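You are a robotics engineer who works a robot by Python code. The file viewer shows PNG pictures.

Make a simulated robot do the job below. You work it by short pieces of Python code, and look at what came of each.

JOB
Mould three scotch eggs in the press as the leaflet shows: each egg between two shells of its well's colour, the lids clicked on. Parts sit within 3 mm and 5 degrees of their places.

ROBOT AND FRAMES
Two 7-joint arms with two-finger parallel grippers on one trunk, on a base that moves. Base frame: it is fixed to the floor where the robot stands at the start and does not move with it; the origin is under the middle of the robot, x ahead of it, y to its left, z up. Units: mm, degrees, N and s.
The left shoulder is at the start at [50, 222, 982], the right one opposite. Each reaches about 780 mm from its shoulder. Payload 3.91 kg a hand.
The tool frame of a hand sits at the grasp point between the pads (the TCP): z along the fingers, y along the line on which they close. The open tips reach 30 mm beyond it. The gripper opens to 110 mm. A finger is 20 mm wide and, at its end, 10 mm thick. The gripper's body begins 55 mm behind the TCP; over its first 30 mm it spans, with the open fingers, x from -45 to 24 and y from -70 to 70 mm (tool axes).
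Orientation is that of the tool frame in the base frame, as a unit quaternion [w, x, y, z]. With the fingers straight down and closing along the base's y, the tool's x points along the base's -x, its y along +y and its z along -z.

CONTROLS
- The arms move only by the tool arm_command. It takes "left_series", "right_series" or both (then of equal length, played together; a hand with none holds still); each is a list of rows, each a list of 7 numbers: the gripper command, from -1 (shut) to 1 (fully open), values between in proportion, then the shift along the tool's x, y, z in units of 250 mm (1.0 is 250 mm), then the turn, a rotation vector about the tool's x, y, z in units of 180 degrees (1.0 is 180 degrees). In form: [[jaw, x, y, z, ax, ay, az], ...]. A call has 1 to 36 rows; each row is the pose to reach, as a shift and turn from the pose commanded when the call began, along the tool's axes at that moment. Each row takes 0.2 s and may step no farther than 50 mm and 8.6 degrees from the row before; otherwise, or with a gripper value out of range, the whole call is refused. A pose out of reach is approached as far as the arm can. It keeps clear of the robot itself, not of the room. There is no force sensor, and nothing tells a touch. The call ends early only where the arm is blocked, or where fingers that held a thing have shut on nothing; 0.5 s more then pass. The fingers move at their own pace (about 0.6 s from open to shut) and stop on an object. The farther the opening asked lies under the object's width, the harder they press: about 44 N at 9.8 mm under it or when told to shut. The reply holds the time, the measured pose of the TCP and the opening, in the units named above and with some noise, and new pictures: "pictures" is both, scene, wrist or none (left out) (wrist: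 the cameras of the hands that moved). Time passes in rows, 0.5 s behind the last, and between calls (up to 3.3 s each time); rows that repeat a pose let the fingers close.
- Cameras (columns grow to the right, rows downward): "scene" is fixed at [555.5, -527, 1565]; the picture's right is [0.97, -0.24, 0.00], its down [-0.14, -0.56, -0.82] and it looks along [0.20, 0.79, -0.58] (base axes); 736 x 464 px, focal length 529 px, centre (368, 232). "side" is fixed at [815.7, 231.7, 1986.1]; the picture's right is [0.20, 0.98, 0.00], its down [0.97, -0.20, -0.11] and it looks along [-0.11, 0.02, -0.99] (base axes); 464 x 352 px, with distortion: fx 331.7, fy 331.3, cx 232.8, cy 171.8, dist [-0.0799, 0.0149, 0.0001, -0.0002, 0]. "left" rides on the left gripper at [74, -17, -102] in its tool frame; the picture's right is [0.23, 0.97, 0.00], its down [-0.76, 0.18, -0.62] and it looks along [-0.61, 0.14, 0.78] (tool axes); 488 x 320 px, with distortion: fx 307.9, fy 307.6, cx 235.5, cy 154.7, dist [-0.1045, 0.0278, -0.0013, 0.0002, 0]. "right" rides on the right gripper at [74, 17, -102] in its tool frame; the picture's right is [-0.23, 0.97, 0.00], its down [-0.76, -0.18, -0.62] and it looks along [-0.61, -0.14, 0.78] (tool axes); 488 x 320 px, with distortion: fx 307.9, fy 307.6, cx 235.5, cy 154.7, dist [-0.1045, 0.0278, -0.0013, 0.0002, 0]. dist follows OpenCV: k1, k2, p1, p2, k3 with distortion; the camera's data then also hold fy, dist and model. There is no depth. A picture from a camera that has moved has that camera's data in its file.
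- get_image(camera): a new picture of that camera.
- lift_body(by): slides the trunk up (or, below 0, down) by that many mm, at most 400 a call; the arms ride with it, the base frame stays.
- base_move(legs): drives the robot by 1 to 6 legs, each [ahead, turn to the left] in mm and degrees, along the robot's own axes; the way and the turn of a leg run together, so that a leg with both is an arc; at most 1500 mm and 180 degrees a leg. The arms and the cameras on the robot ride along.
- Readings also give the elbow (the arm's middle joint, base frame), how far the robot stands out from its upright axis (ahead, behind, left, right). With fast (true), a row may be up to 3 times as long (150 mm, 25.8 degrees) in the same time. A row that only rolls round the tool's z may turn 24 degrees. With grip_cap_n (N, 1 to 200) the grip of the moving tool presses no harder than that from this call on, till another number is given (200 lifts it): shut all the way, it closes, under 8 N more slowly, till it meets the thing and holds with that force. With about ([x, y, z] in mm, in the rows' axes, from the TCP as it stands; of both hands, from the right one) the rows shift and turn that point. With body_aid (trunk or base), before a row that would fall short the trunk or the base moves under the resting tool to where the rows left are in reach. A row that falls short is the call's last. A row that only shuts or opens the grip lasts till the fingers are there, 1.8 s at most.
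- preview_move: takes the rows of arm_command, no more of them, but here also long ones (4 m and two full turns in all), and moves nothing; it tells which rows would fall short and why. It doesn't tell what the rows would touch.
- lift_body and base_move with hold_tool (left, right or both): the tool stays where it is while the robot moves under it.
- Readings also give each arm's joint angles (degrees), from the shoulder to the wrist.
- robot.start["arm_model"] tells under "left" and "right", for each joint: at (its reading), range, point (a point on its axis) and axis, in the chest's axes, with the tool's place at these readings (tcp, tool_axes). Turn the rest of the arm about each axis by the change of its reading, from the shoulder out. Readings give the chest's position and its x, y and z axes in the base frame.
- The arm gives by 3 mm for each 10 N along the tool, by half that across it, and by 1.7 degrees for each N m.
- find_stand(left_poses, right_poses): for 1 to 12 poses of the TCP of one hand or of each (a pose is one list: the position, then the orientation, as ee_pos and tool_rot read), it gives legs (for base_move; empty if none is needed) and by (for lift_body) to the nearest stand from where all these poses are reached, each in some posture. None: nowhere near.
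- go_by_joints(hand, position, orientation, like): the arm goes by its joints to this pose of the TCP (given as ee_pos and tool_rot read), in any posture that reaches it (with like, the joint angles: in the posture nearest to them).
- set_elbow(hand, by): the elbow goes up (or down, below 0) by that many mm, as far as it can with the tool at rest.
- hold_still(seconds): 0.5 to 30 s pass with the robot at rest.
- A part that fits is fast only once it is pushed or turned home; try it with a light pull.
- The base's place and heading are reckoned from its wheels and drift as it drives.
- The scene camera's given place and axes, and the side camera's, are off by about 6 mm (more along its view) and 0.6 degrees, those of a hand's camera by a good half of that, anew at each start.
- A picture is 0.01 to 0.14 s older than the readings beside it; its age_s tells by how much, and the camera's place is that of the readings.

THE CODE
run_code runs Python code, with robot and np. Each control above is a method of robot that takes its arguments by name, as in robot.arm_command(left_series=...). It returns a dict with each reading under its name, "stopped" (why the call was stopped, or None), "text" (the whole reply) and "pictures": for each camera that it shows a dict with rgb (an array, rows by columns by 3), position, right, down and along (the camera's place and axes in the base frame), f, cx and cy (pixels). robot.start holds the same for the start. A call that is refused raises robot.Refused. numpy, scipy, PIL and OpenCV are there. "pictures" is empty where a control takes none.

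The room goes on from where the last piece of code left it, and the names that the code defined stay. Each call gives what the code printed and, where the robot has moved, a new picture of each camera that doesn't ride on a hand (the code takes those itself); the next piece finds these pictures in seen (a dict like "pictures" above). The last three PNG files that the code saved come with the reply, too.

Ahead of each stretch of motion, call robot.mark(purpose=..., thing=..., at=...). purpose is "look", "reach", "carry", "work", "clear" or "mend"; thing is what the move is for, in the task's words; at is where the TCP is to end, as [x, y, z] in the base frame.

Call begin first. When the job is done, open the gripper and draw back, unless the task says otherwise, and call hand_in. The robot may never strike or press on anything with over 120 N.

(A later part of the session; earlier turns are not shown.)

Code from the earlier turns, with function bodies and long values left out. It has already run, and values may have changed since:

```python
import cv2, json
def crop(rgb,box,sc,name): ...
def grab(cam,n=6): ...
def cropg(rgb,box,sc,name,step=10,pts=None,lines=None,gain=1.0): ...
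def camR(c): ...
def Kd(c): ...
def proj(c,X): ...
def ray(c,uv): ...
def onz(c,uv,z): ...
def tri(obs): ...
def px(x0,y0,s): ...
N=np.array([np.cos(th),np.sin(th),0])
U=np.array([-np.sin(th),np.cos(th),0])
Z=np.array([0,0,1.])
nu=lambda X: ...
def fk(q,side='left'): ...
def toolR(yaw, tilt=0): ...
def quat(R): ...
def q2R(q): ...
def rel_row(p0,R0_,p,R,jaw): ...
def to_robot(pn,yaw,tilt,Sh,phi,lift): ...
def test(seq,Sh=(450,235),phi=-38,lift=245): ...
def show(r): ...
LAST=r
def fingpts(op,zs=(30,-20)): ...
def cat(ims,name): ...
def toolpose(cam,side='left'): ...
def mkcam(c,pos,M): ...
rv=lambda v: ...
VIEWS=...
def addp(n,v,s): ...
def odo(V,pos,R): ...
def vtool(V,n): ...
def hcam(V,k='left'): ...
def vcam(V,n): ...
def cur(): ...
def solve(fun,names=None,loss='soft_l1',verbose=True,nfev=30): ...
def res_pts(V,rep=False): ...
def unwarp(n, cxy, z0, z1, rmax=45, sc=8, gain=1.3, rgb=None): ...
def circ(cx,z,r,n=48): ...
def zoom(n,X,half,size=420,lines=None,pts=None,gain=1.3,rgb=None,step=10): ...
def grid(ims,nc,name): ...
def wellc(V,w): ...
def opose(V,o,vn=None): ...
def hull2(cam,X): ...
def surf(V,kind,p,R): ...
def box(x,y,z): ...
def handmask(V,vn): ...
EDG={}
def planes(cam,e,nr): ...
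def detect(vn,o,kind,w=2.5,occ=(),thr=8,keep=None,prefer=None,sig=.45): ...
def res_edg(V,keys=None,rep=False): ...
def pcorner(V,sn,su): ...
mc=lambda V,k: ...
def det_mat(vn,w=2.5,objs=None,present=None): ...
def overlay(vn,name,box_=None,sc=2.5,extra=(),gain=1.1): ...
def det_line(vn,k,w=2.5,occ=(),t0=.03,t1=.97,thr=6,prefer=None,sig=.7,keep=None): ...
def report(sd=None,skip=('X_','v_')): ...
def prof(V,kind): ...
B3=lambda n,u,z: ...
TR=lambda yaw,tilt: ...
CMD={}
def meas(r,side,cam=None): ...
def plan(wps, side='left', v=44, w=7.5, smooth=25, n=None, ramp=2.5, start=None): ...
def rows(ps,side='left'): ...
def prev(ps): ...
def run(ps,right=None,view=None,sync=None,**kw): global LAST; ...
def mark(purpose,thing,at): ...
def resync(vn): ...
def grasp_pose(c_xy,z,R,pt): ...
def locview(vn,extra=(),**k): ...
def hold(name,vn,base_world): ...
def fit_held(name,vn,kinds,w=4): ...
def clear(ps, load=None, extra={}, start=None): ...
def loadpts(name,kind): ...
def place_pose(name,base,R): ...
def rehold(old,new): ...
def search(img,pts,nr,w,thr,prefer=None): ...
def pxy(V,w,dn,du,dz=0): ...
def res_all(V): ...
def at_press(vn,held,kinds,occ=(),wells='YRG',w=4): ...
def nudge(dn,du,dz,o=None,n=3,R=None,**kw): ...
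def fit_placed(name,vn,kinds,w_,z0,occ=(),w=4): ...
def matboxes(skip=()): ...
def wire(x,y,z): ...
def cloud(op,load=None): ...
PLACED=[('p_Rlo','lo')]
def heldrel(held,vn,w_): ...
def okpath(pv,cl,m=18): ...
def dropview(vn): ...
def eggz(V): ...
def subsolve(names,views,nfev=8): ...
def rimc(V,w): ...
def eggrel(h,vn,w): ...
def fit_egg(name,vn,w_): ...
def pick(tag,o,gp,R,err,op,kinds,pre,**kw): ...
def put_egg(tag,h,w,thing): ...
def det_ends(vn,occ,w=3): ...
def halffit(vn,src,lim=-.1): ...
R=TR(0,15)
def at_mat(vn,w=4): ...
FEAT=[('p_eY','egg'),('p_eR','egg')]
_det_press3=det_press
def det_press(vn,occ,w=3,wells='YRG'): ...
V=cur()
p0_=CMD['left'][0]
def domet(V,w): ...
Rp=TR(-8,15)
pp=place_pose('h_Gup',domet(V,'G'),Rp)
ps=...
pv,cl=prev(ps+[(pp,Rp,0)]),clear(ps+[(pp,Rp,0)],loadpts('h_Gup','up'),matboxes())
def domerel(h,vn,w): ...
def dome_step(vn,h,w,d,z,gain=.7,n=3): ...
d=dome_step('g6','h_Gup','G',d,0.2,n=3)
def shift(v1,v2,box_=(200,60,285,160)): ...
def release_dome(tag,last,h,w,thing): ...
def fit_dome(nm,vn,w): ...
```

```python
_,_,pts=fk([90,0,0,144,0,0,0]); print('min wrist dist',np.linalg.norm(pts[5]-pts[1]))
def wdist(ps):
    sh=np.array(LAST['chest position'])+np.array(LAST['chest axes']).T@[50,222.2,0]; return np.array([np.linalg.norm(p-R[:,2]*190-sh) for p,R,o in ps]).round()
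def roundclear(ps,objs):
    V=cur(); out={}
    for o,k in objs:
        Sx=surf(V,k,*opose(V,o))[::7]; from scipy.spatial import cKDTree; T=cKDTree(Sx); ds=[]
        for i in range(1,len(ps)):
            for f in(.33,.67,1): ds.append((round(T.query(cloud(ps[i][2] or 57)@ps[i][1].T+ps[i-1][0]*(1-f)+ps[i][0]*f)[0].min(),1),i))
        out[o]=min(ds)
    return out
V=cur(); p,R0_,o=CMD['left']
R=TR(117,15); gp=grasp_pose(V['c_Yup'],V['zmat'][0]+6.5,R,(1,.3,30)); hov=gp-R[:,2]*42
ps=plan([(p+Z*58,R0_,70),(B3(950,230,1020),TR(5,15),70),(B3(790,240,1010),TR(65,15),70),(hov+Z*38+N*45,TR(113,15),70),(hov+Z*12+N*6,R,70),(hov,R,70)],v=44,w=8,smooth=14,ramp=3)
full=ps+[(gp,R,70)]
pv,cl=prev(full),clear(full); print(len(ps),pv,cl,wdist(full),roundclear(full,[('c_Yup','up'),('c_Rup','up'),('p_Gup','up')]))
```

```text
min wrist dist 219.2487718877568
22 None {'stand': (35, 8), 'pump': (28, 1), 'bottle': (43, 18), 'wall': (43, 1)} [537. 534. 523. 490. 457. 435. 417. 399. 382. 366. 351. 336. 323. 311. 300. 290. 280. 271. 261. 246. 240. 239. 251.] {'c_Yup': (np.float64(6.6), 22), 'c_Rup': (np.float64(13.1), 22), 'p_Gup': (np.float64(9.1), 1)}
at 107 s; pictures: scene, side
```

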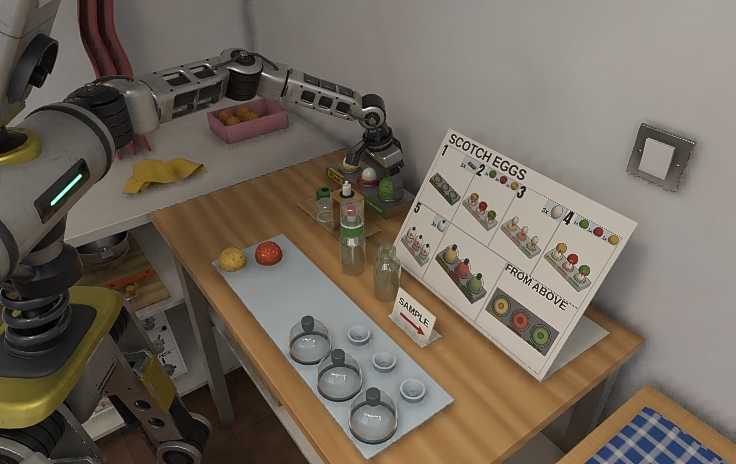

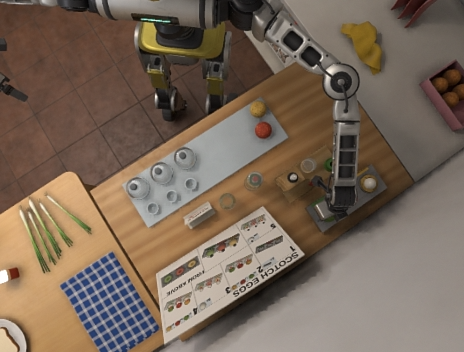

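```python
mark('reach','yellow upper shell',gp)
run(ps,view='h1'); err=at_mat('h1'); overlay('h1','b.png')
assert np.linalg.norm(err)<4
pick('h','c_Yup',gp,R,err,70,['up'],64)
V=cur(); p0_=CMD['left'][0]
def domet(V,w): p,Rr=opose(V,'p_e'+w); c_=p+Rr[:,2]*(V['s_egg'][2]+3); r_=rimc(V,w); return np.r_[(c_[:2]+r_[:2]+wellc(V,w)[:2])/3,r_[2]]
Rp=TR(18,15); pp=place_pose('h_Yup',domet(V,'Y'),Rp); print(nu(pp))
ps=plan([(p0_+Z*52,R,0),(p0_+Z*80+N*45+U*25,TR(112,15),0),(B3(810,290,1010),TR(65,15),0),(pp+Z*75-N*35,TR(21,15),0),(pp+Z*52,Rp,0),(pp+Z*28,Rp,0)],v=42,w=7.5,smooth=12,ramp=4)
full=ps+[(pp,Rp,0)]
pv,cl=prev(full),clear(full,loadpts('h_Yup','up'),matboxes()); print(len(ps),pv,cl,wdist(full)); print(np.array([nu(x[0]) for x in ps[:9]]))
```

```text
t 111.9 stop None nuz [618.3  169.47 943.6 ] err [ 0.37 -0.66  2.01] [-0.12  0.02 -0.02] camerr [ 0.52 -0.88 -0.39] op 69.6 
  q [96.9, 77.5, -124.6, 140.0, -100.8, 82.5, 40.1] elbow [ 693.14  392.93 1225.5 ] chest [217.1, 176.1, 1226.8]
{"left joints allow a turn about the tool's z of": [210.0, -130.0]}
view [ 1.52 -0.62 -0.47  0.01  0.04 -0.  ] n 80 rms 0.80 tool-cmd [ 1.63 -1.91  0.34] [-0.17  0.07  0.09]
t 113.4 stop None nuz [611.31 181.39 900.1 ] err [-0.7   0.44 -0.72] [-0.21  0.06  0.1 ] camerr [ 2.5  -1.32 -0.19] op 69.6 
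  q [86.8, 76.7, -124.8, 137.3, -109.5, 76.9, 40.8] elbow [ 694.6   389.55 1211.7 ] chest [217.9, 177.9, 1227.3]
{"left joints allow a turn about the tool's z of": [210.0, -130.0]}
view [ 1.9  -0.61  0.12  0.04  0.23 -0.07] n 96 rms 1.14 tool-cmd [ 2.44 -1.71 -0.33] [-0.13  0.22  0.  ]
residual (tool axes) [ 1.27 -1.05  0.21]
t 114.6 stop None nuz [610.07 180.71 900.8 ] err [-0.62 -0.77 -0.5 ] [-0.21  0.06  0.1 ] camerr [ 1.18 -1.59 -0.57] op 57.5 
  q [86.6, 76.5, -124.8, 137.6, -109.7, 76.8, 41.3] elbow [ 698.4   389.11 1208.2 ] chest [217.8, 177.8, 1227.3]
{"left joints allow a turn about the tool's z of": [210.0, -130.0]}
view [ 1.76  0.26 -0.81  0.08  0.15 -0.34] n 82 rms 0.98 tool-cmd [ 2.02 -1.59 -1.35] [-0.14  0.18 -0.3 ]
('h3', 'h_Yup', 'up') 53 mean -0.00 rms 0.32
h_Yup [ -5.34   4.27 -34.99  -0.23  -0.19] +- [0.28 0.15 0.14 0.65 0.84] base [609.33 185.82 864.97] axis tilt n,u (deg) [-0.09  0.29]
shift on closing [-0.32 -0.03 -0.32 -0.23 -0.19]
[1022.42  351.47  934.8 ]
21 None {'wall': (33, 20), 'c_Rup': (6, 1)} [245. 237. 227. 231. 245. 259. 273. 288. 304. 320. 338. 361. 386. 412. 439. 467. 496. 524. 540. 544. 545. 550.]
[[ 610.7   181.47  906.4 ]
 [ 610.71  181.48  921.58]
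 [ 612.42  182.43  945.69]
 [ 632.93  193.82  967.1 ]
 [ 661.74  209.73  982.02]
 [ 685.62  222.67  986.87]
 [ 709.28  235.48  991.27]
 [ 732.94  248.29  995.67]
 [ 756.6   261.09 1000.07]]
at 115 s; pictures: scene, side, b.png, a.png
```

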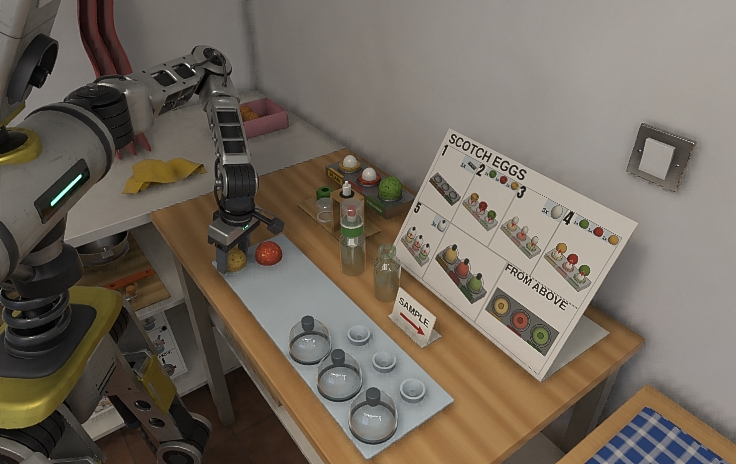

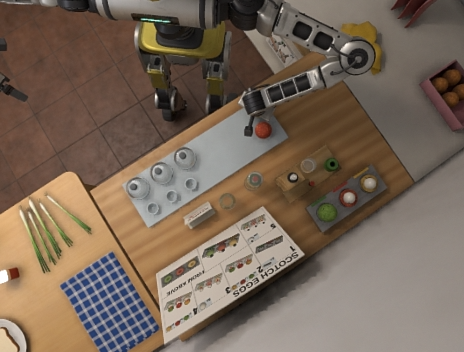

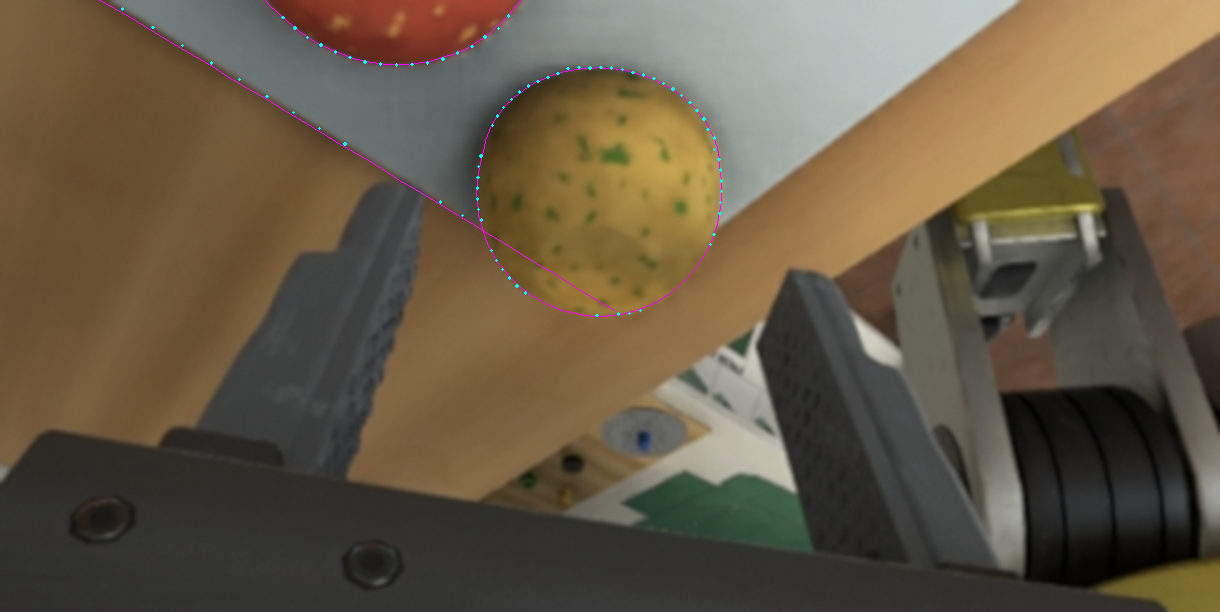

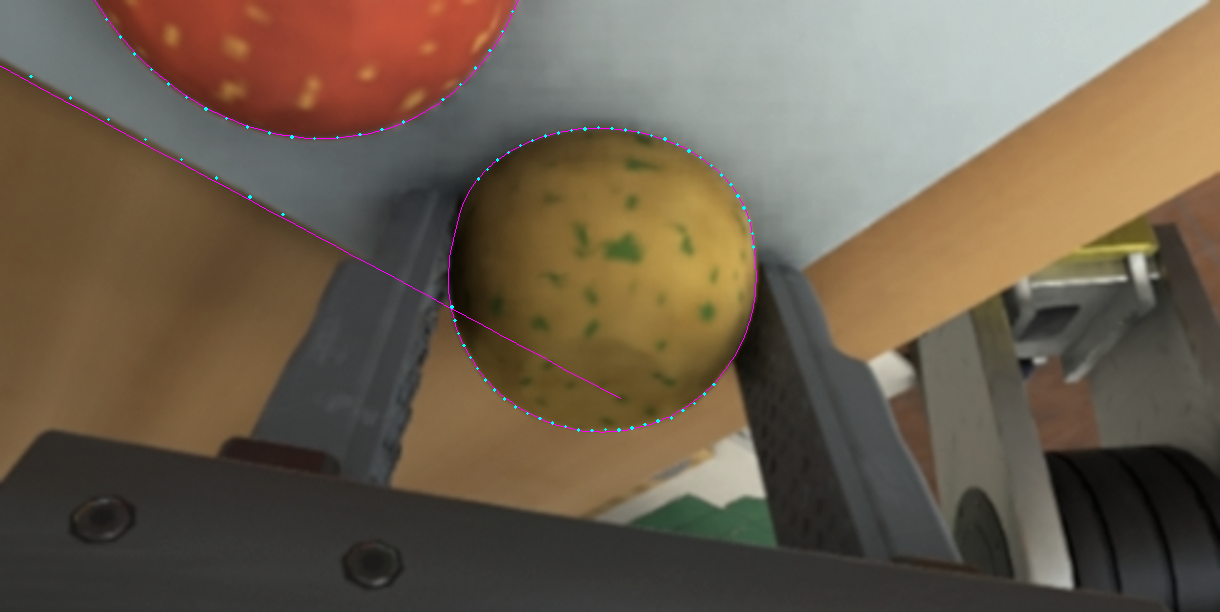

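```python
ps=plan([(p0_+Z*52,R,0),(p0_+Z*80+N*45+U*25,TR(112,15),0),(B3(810,290,1010),TR(65,15),0),(pp+Z*75-N*35,TR(21,15),0),(pp+Z*54,Rp,0),(pp+Z*17,Rp,0)],v=42,w=7.5,smooth=12,ramp=5)
okpath(prev(ps),clear(ps,loadpts('h_Yup','up')))
mark('carry','yellow upper shell',pp)
run(ps,view='h4')
def put_dome(tag,h,w,thing):
    print('slip',shift(tag+'3',tag+'4'))
    rehold(h,h+'b'); at_press(tag+'4',h+'b',['up'],PLACED,wells=''); d=domerel(h,tag+'4',w); db=domerel(h+'b',tag+'4',w); print('==',d,db)
    overlay(tag+'4','c.png',(0,0,488,200),2.8,extra=[(h,'up'),('p_'+w+'lo','loin')])
    assert np.linalg.norm(d-db)<1.5 and np.hypot(*d[:2])<4
    d=(d+db)/2; nudge(-.75*d[0],-.75*d[1],.3-d[2],n=4,view=tag+'5'); vn=tag+'5'
    at_press(vn,None,None,PLACED+[(h,'up')],wells=''); d=(domerel(h,vn,w)+domerel(h+'b',vn,w))/2; sl=shift(tag+'4',vn); print('==',d,'slip',sl)
    overlay(vn,'a.png',(0,0,488,200),2.8,extra=[(h,'up')])
    assert np.hypot(*d[:2])<1.4 and d[2]<1.8 and np.abs(sl[0]).max()<1.5
    release_dome(tag,vn,h,w,thing)
put_dome('h','h_Yup','Y','yellow upper shell')
```

```text
t 119.5 stop None nuz [1021.88  350.02  950.7 ] err [-0.54 -1.45 -1.1 ] [ 0.29 -0.07  0.45] camerr [-0.12 -1.23  0.06] op 57.5 
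  q [90.4, 74.8, -114.0, 50.8, -83.8, 59.4, -144.5] elbow [ 699.93  378.07 1217.5 ] chest [218.7, 178.3, 1226.2]
{"left joints allow a turn about the tool's z of": [20.0, -310.0]}
slip (array([ 0.16, -0.33]), 0.79)
('h4', 'h_Yupb', 'up') 50 mean -0.01 rms 0.33
h_Yupb [ -5.14   4.25 -34.92   0.54  -0.11] +- [0.27 0.17 0.14 0.76 0.82] base [1028.43  352.47  916.37] axis tilt n,u (deg) [-0.57  0.34]
view [ 0.33  0.39 -0.55  0.01 -0.02 -0.  ] [0.13 0.12 0.13 0.07 0.07 0.06] n 51 rms 0.25 tool-cmd [ 0.12 -1.09 -1.07]
held rel. well Y [ 0.19 -1.63 28.77] z 915.82 tilt [-0.59  0.34]
== [ 0.19 -0.89 15.96] [ 0.07 -1.06 16.02]
t 120.7 stop None nuz [1021.41  351.82  936.5 ] err [-0.91 -0.38  0.39] [0.15 0.   0.44] camerr [-0.84 -1.52  0.34] op 57.5 
  q [87.4, 73.7, -114.0, 49.1, -81.8, 57.1, -145.2] elbow [ 705.45  375.98 1215.  ] chest [218.7, 178.3, 1226.2]
{"left joints allow a turn about the tool's z of": [20.0, -320.0]}
view [ 0.98  0.48 -0.98  0.04 -0.03 -0.02] [0.11 0.1  0.11 0.07 0.07 0.06] n 46 rms 0.28 tool-cmd [ 0.22 -0.86 -0.61]
== [ 0.1  -0.07  0.75] slip (array([-0.03,  0.07]), 0.96)
t 121.2 stop None nuz [1021.5   351.79  936.6 ] err [-0.82 -0.41  0.49] [ 0.23 -0.06 -0.07] camerr [-0.49 -0.55  0.19] op 70.7 
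  q [87.3, 73.7, -113.9, 49.1, -81.7, 57.0, -145.8] elbow [ 703.7   373.77 1213.1 ] chest [218.6, 178.2, 1226.2]
{"left joints allow a turn about the tool's z of": [20.0, -320.0]}
view [ 1.   -0.21 -0.91  0.   -0.04  0.  ] [0.11 0.1  0.12 0.07 0.07 0.06] n 45 rms 0.27 tool-cmd [ 0.2  -1.05 -0.57]
image shift on release (array([-0.27, -1.93]), 0.95)
('h7', 'p_Yup', 'up') 32 mean 0.04 rms 0.51
p_Yup rel. rim [ 0.84 -0.05 -0.71] rel. well [ 0.63 -0.82 12.03] tilt [0.12 0.11] [0.27 0.3  0.21 0.98 0.98]
at 121 s; pictures: scene, side, c.png, a.png, b.png
```

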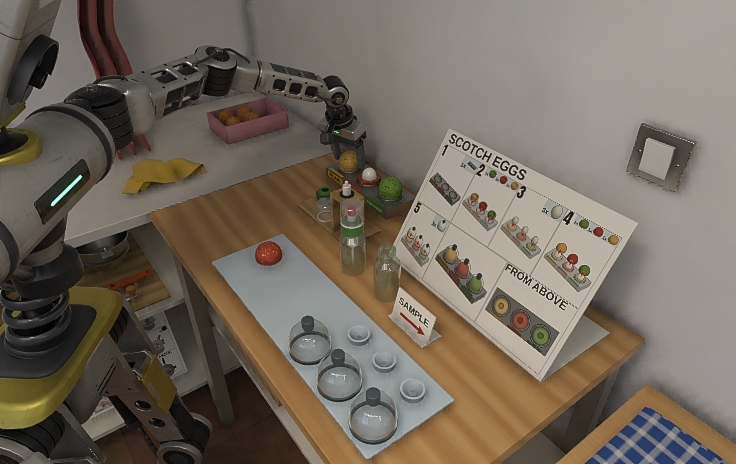

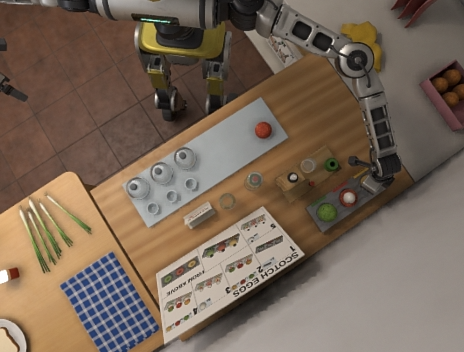

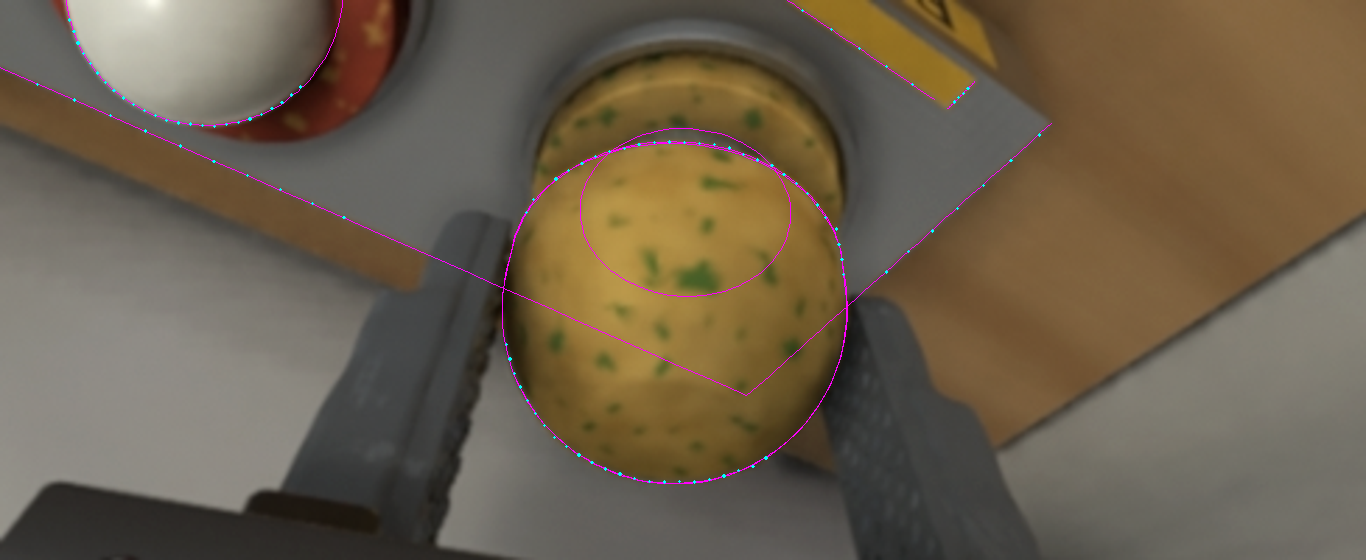

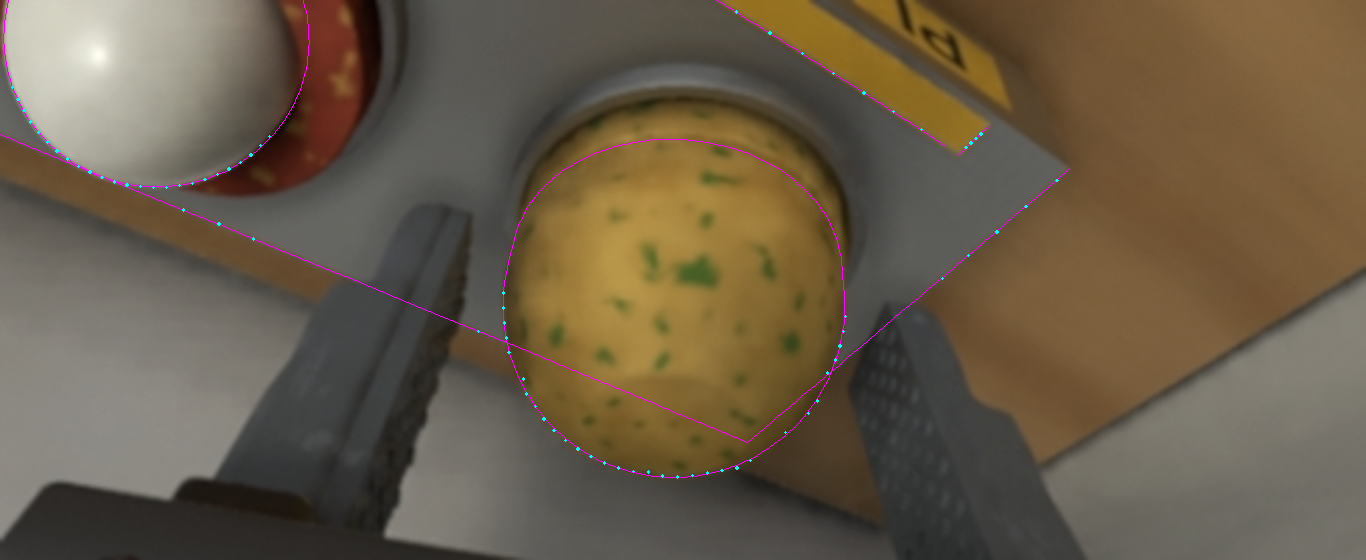

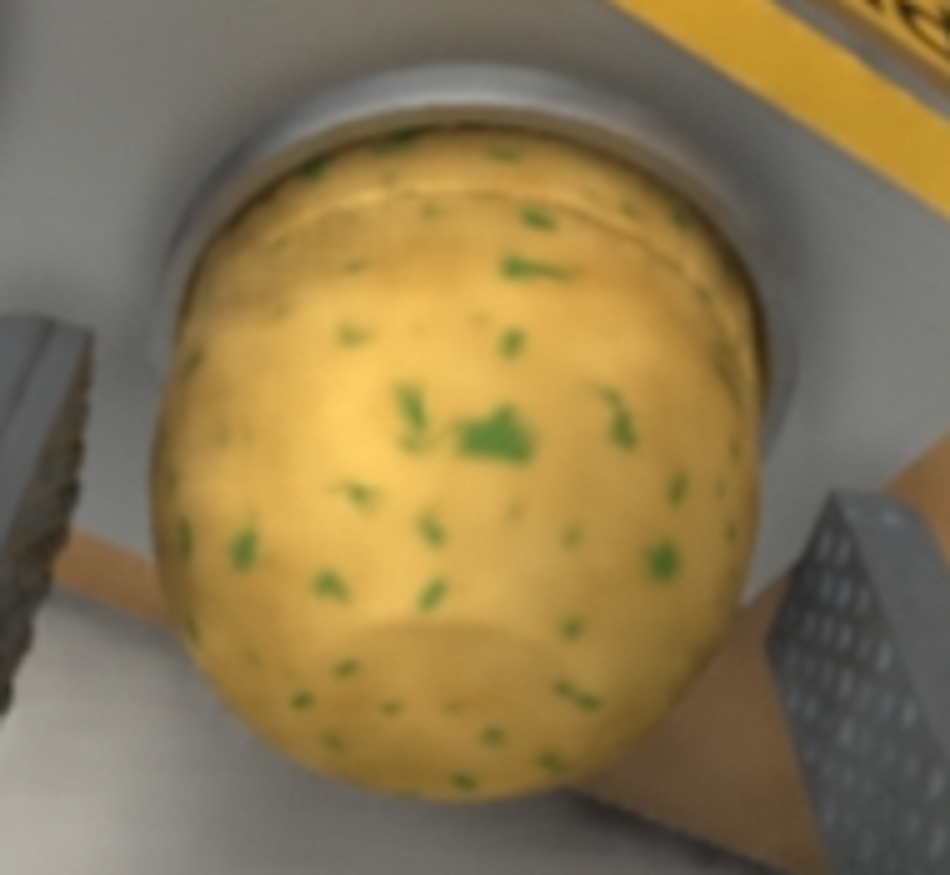

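```python
CMD['left'][0]=CMD['left'][0]+B3(.7,-1.,-.5)
V=cur(); p,R0_,o=CMD['left']
R=TR(48,15); gp=grasp_pose(V['c_Rup'],V['zmat'][0]+6.5,R,(1,.3,30)); hov=gp-R[:,2]*42
ps=plan([(p+Z*58,R0_,70),(B3(965,330,1005),TR(21,15),70),(B3(780,240,1000),TR(38,15),70),(hov+Z*32+N*8+U*6,R,70),(hov,R,70)],v=44,w=8,smooth=15,ramp=3)
full=ps+[(gp,R,70)]
pv,cl=prev(full),clear(full); rc=roundclear(full,[('c_Rup','up'),('p_Yup','up')]); print(len(ps),pv,cl,wdist(full),rc); okpath(pv,cl); assert min(v[0] for v in rc.values())>5 and wdist(full).min()>226
mark('reach','red upper shell',gp)
run(ps,view='i1'); err=at_mat('i1'); overlay('i1','b.png')
assert np.linalg.norm(err)<4
pick('i','c_Rup',gp,R,err,70,['up'],64)
V=cur(); p0_=CMD['left'][0]
Rp=TR(20,15); pp=place_pose('h_Rup',domet(V,'R'),Rp); print(nu(pp))
ps=plan([(p0_+Z*45,R,0),(B3(740,215,990),TR(44,15),0),(B3(830,265,1008),TR(35,15),0),(pp+Z*75-N*35,Rp,0),(pp+Z*54,Rp,0),(pp+Z*17,Rp,0)],v=42,w=7.5,smooth=14,ramp=4.5)
full=ps+[(pp,Rp,0)]
pv,cl=prev(full),clear(full,loadpts('h_Rup','up'),matboxes()); print(len(ps),pv,cl,wdist(full),roundclear(full+[(pp,Rp,70)],[('p_Gup','up'),('p_Yup','up')]))
```

```text
15 None {'stand': (44, 9), 'clearcap': (54, 9), 'wall': (33, 2)} [548. 544. 533. 496. 456. 418. 380. 343. 308. 279. 257. 241. 236. 239. 241. 263.] {'c_Rup': (np.float64(7.4), 15), 'p_Yup': (np.float64(8.4), 1)}
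t 124.6 stop None nuz [668.68 145.97 940.2 ] err [-0.61  0.2  -1.39] [0.03 0.01 0.24] camerr [ 0.6   0.95 -0.15] op 70.7 
  q [91.9, 73.1, -119.3, 139.0, -116.8, 85.9, -21.8] elbow [ 704.78  373.77 1222.3 ] chest [218.4, 176.9, 1227.8]
{"left joints allow a turn about the tool's z of": [150.0, -190.0]}
view [ 0.99 -0.81 -0.22  0.02 -0.03 -0.  ] n 106 rms 0.50 tool-cmd [ 0.61 -0.54 -0.99] [0.05 0.05 0.19]
t 126.1 stop None nuz [674.53 155.26 901.  ] err [-1.66  1.09 -0.62] [0.03 0.03 0.09] camerr [-0.31 -0.02  0.25] op 70.7 
  q [86.1, 72.6, -122.0, 134.8, -123.6, 80.3, -21.9] elbow [ 705.07  368.81 1212.7 ] chest [218.3, 176.9, 1227.8]
{"left joints allow a turn about the tool's z of": [150.0, -200.0]}
view [ 0.32 -0.32  0.65  0.03 -0.03  0.02] n 101 rms 0.55 tool-cmd [-0.81  0.12  0.46] [0.01 0.02 0.09]
residual (tool axes) [ 0.17  1.17 -1.14]
t 127.6 stop None nuz [676.22 155.99 901.9 ] err [-1.04  2.22  1.23] [0.12 0.09 0.1 ] camerr [-0.52  0.88 -0.54] op 56.7 
  q [85.9, 72.4, -121.9, 134.4, -123.6, 80.1, -22.1] elbow [ 708.74  369.93 1210.  ] chest [218.4, 176.9, 1227.8]
{"left joints allow a turn about the tool's z of": [150.0, -200.0]}
view [ 0.59 -1.4  -0.16  0.02 -0.04  0.02] n 80 rms 0.59 tool-cmd [-0.74  0.03  0.19] [0.09 0.08 0.15]
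('i3', 'h_Rup', 'up') 53 mean -0.00 rms 0.23
h_Rup [  2.24   6.5  -35.5   -0.11  -0.83] +- [0.15 0.27 0.13 0.73 0.83] base [681.   159.01 865.35] axis tilt n,u (deg) [-0.73  0.4 ]
shift on closing [ 0.13 -0.04  0.07 -0.11 -0.83]
[1023.02  264.07  935.46]
17 None {'stand': (49, 8), 'clearcap': (52, 8), 'wall': (31, 18)} [262. 255. 247. 245. 252. 267. 293. 323. 356. 393. 430. 467. 503. 526. 533. 536. 536. 540.] {'p_Gup': (np.float64(5.0), 18), 'p_Yup': (np.float64(10.5), 18)}
at 128 s; pictures: scene, side, b.png, a.png
```

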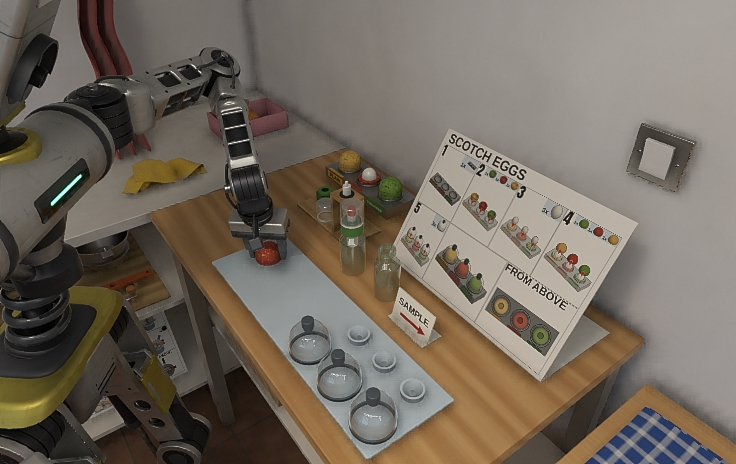

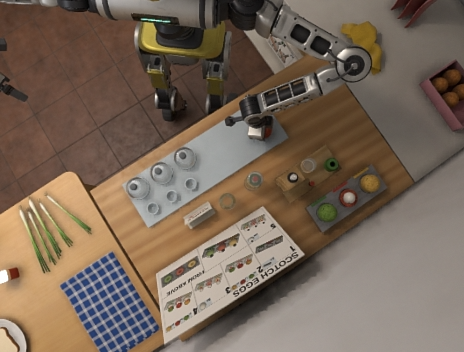

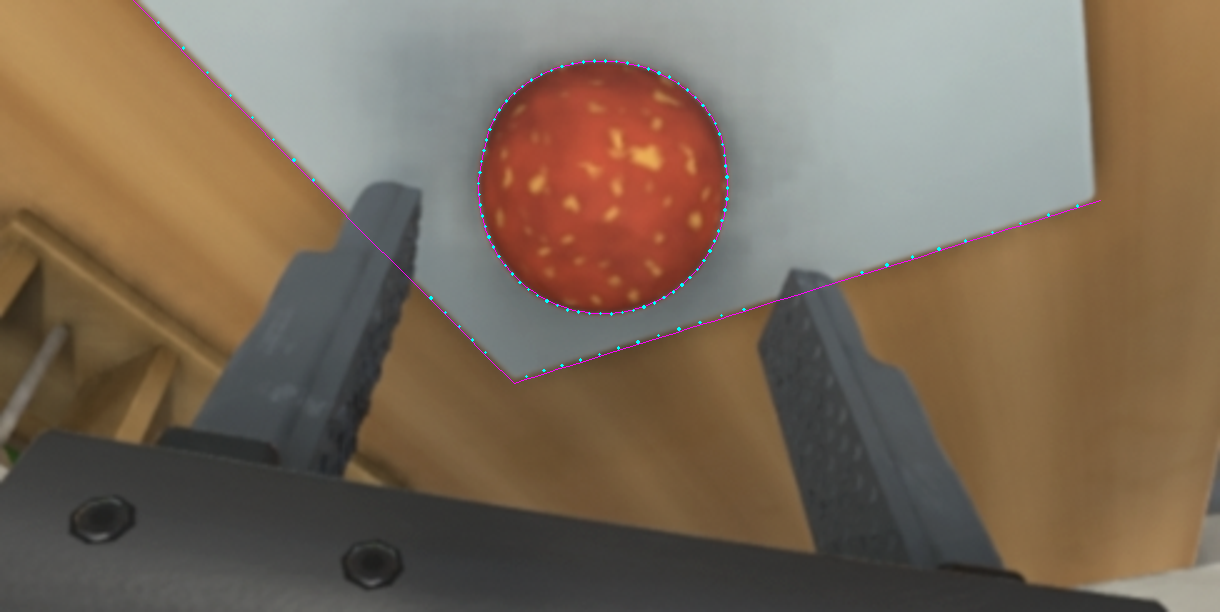

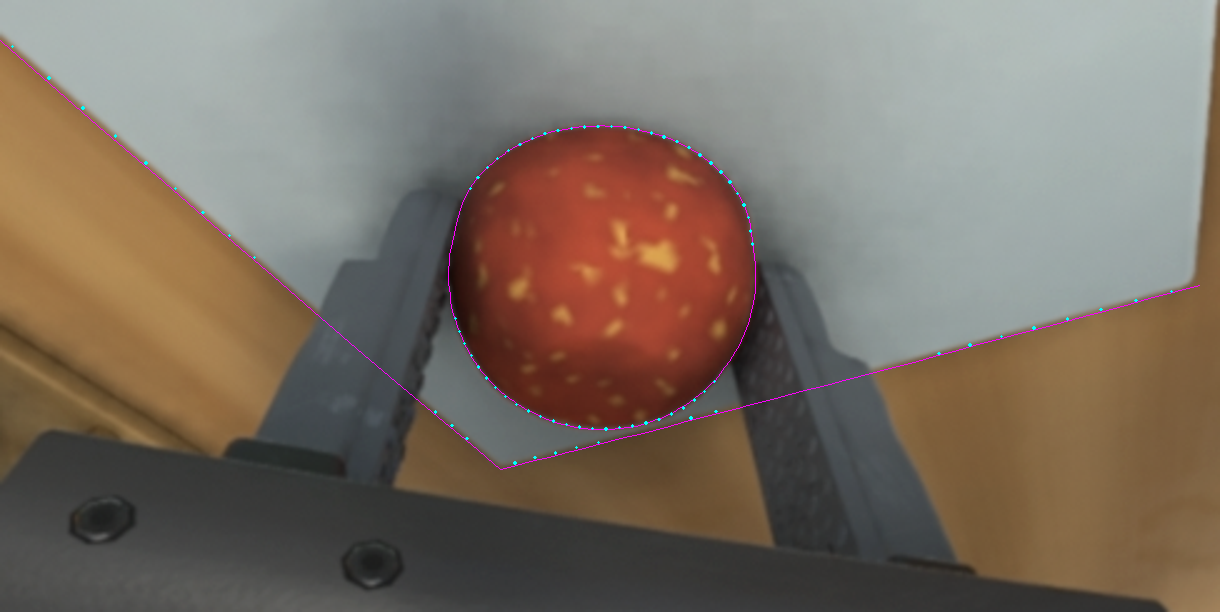

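```python
Rp=TR(33,15); pp=place_pose('h_Rup',domet(V,'R'),Rp); print(nu(pp))
ps=plan([(p0_+Z*45,R,0),(B3(740,215,990),TR(45,15),0),(B3(830,265,1008),TR(40,15),0),(pp+Z*75-N*35,Rp,0),(pp+Z*54,Rp,0),(pp+Z*17,Rp,0)],v=42,w=7.5,smooth=14,ramp=4.5)
full=ps+[(pp,Rp,0)]
pv,cl=prev(full),clear(full,loadpts('h_Rup','up'),matboxes()); rc=roundclear(full+[(pp,Rp,70)],[('p_Gup','up'),('p_Yup','up')]); print(len(ps),pv,cl,rc); okpath(pv,cl); assert min(v[0] for v in rc.values())>7
mark('carry','red upper shell',pp)
run(ps,view='i4')
put_dome('i','h_Rup','R','red upper shell')
```

```text
[1023.72  262.69  935.46]
17 None {'stand': (48, 8), 'clearcap': (52, 8), 'gcap': (59, 18), 'wall': (19, 18)} {'p_Gup': (np.float64(10.3), 18), 'p_Yup': (np.float64(17.6), 18)}
t 131.4 stop None nuz [1022.93  264.25  953.  ] err [-0.79  1.56  0.54] [ 0.   -0.02  0.08] camerr [-0.95 -0.64  0.91] op 56.7 
  q [89.6, 65.9, -111.4, 53.5, -90.8, 65.2, -116.5] elbow [ 720.55  337.68 1217.1 ] chest [218.4, 176.9, 1227.3]
{"left joints allow a turn about the tool's z of": [50.0, -280.0]}
slip (array([-0.  , -0.06]), 0.9)
('i4', 'h_Rupb', 'up') 43 mean -0.00 rms 0.44
h_Rupb [  2.38   6.3  -35.52  -0.98  -1.66] +- [0.16 0.32 0.15 0.83 0.99] base [1028.55  266.64  917.65] axis tilt n,u (deg) [-0.77  1.98]
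view [ 0.65 -0.49 -0.92  0.14 -0.01 -0.11] [0.12 0.13 0.15 0.06 0.07 0.05] n 61 rms 0.51 tool-cmd [-0.44 -0.23 -0.2 ]
held rel. well R [ 0.32 -0.15 29.69] z 916.74 tilt [-0.83  1.85]
== [-0.39 -0.2  16.81] [-0.4  -0.45 16.79]
t 132.5 stop None nuz [1024.7   263.01  936.4 ] err [0.68 0.08 0.44] [ 0.   -0.02  0.08] camerr [ 0.6   0.49 -0.14] op 56.7 
  q [86.9, 64.6, -111.2, 51.5, -89.6, 62.9, -117.0] elbow [ 722.9   331.68 1210.4 ] chest [218.3, 177.0, 1227.3]
{"left joints allow a turn about the tool's z of": [50.0, -290.0]}
view [ 0.3  -0.46 -0.11  0.11  0.03 -0.02] [0.1  0.12 0.13 0.06 0.07 0.05] n 55 rms 0.46 tool-cmd [ 0.75 -0.26  0.04]
== [ 1.05 -0.12  0.53] slip (array([-0.06,  0.01]), 0.98)
t 133.2 stop None nuz [1024.44  262.9   936.  ] err [ 0.42 -0.04  0.04] [ 0.   -0.02  0.08] camerr [ 0.32  0.26 -0.55] op 70.2 
  q [86.8, 64.7, -111.2, 51.6, -89.7, 62.9, -116.9] elbow [ 722.9   331.68 1210.4 ] chest [218.4, 176.9, 1227.3]
{"left joints allow a turn about the tool's z of": [50.0, -290.0]}
view [ 0.29 -0.48 -0.15  0.1   0.02 -0.02] [0.1  0.12 0.13 0.06 0.07 0.05] n 55 rms 0.47 tool-cmd [ 0.47 -0.44 -0.4 ]
image shift on release (array([ 0.19, -2.45]), 0.96)
('i7', 'p_Rup', 'up') 36 mean 0.03 rms 0.38
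p_Rup rel. rim [ 0.87  0.24 -1.26] rel. well [ 1.72  0.54 11.64] tilt [ 0.01 -0.15] [0.21 0.34 0.2  0.99 0.97]
at 133 s; pictures: scene, side, c.png, a.png, b.png
```

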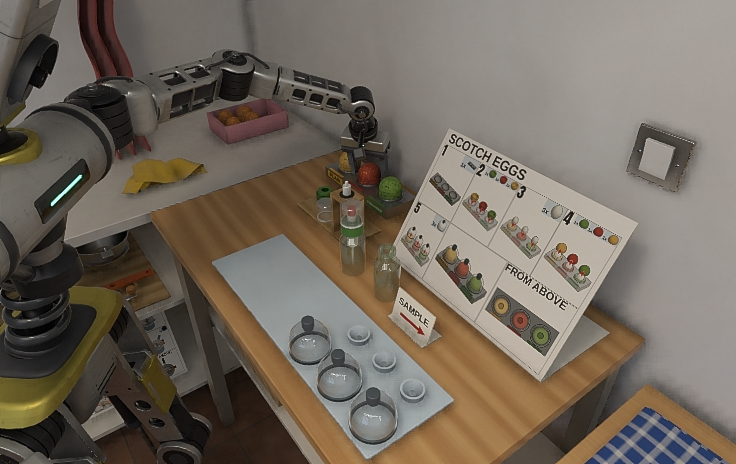

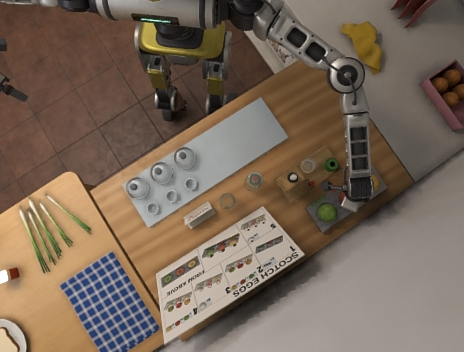

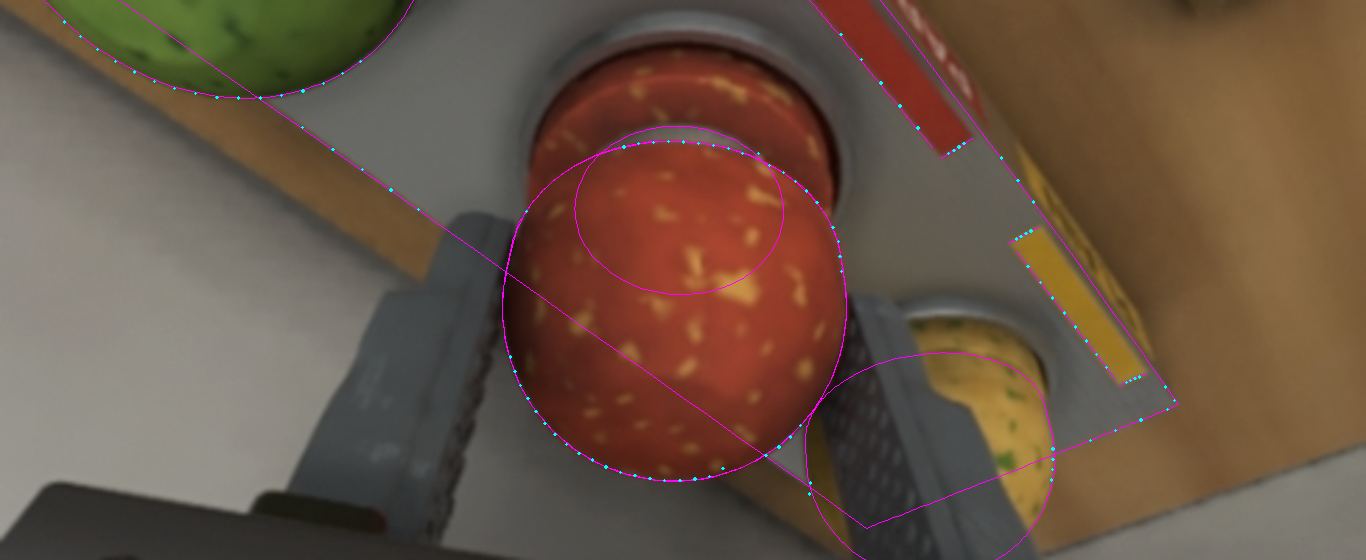

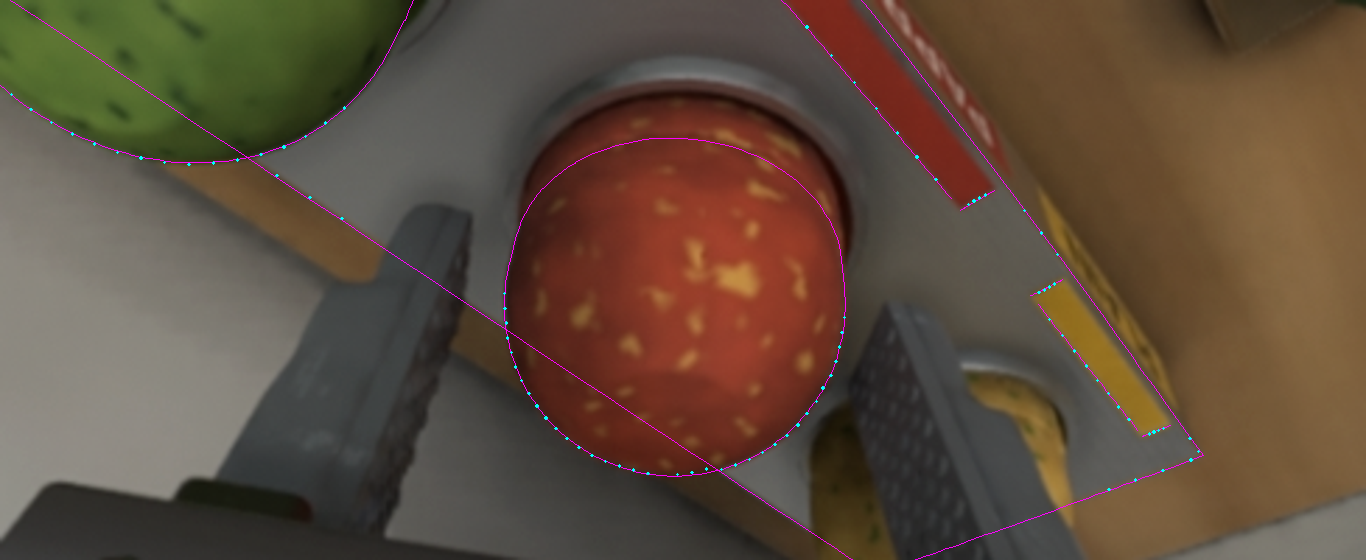

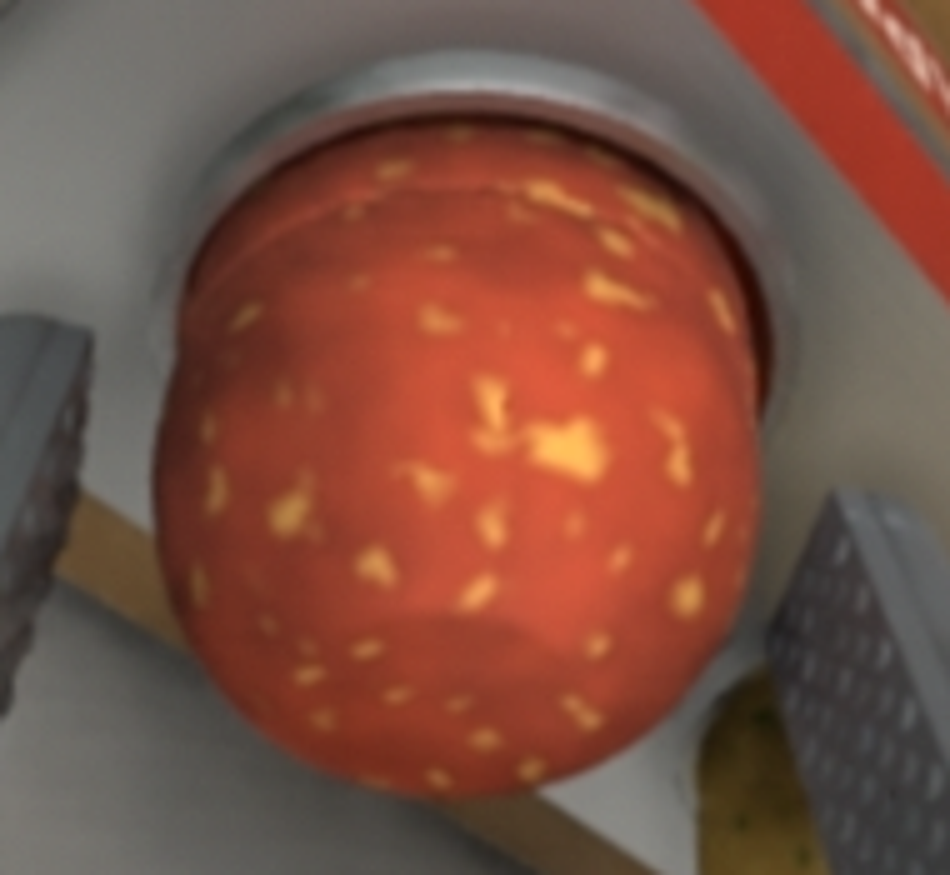

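```python
V=cur(); p,R0_,o=CMD['left']
R=TR(5,10); gp=grasp_pose(V['c_k1'],V['zmat'][0]+59.5,R,(-1,.1,30)); hov=gp-R[:,2]*28
ps=plan([(p+Z*58,R0_,70),(B3(965,262,1012),TR(30,15),66),(B3(790,235,1020),TR(22,14),54),(B3(680,80,1025),TR(13,12),40),(hov+Z*35+U*20,R,36),(hov,R,36)],v=45,w=8,smooth=17,ramp=3)
full=ps+[(gp,R,36)]
pv,cl=prev(full),clear(full,None,matboxes(['c_k1'])); rc=roundclear(full,[('p_Rup','up'),('p_Yup','up'),('p_Gup','up'),('c_k1','knob')]); print(len(ps),pv,cl,wdist(full),rc); okpath(pv,cl); assert min(v[0] for v in rc.values())>5
mark('reach','first lid',gp)
run(ps,view='j1',grip_cap_n=35); err=at_mat('j1'); overlay('j1','b.png',extra=[('c_k1','lid'),('c_k2','lid')]); crop(VIEWS['j1'][0]['rgb'],(0,0,488,245),2.8,'a.png')
SC4=grab('scene',8); VIEWS['sc4']=(SC4,'sc',1)
overlay('sc4','c.png',(315,135,425,225),10,extra=[('p_Yup','up'),('p_Rup','up'),('p_Gup','up')],gain=1.3)
```

```text
20 None {'stand': (44, 8), 'pump': (53, 7), 'bottle': (58, 12), 'gcap': (58, 1), 'wall': (18, 1), 'c_k2': (24, 21)} [543. 540. 527. 488. 446. 404. 362. 321. 289. 269. 255. 247. 247. 260. 280. 305. 332. 354. 367. 371. 377.] {'p_Rup': (np.float64(8.8), 1), 'p_Yup': (np.float64(20.2), 1), 'p_Gup': (np.float64(17.8), 1), 'c_k1': (np.float64(8.2), 20)}
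t 137.4 stop None nuz [ 607.29 -116.97  980.4 ] err [-0.53  1.41 -1.33] [ 0.1  -0.    0.01] camerr [ 0.58  1.15 -1.32] op 37.3 
  q [93.8, 22.0, -105.3, 109.2, -98.7, 82.6, -46.8] elbow [ 725.28  115.37 1239.6 ] chest [217.3, 177.2, 1226.6]
{"left joints allow a turn about the tool's z of": [120.0, -220.0]}
view [-0.22 -0.88  0.48 -0.    0.01  0.01] n 142 rms 0.89 tool-cmd [-0.51  0.55 -0.85] [0.14 0.06 0.04]
at 137 s; pictures: scene, side, b.png, a.png, c.png
```

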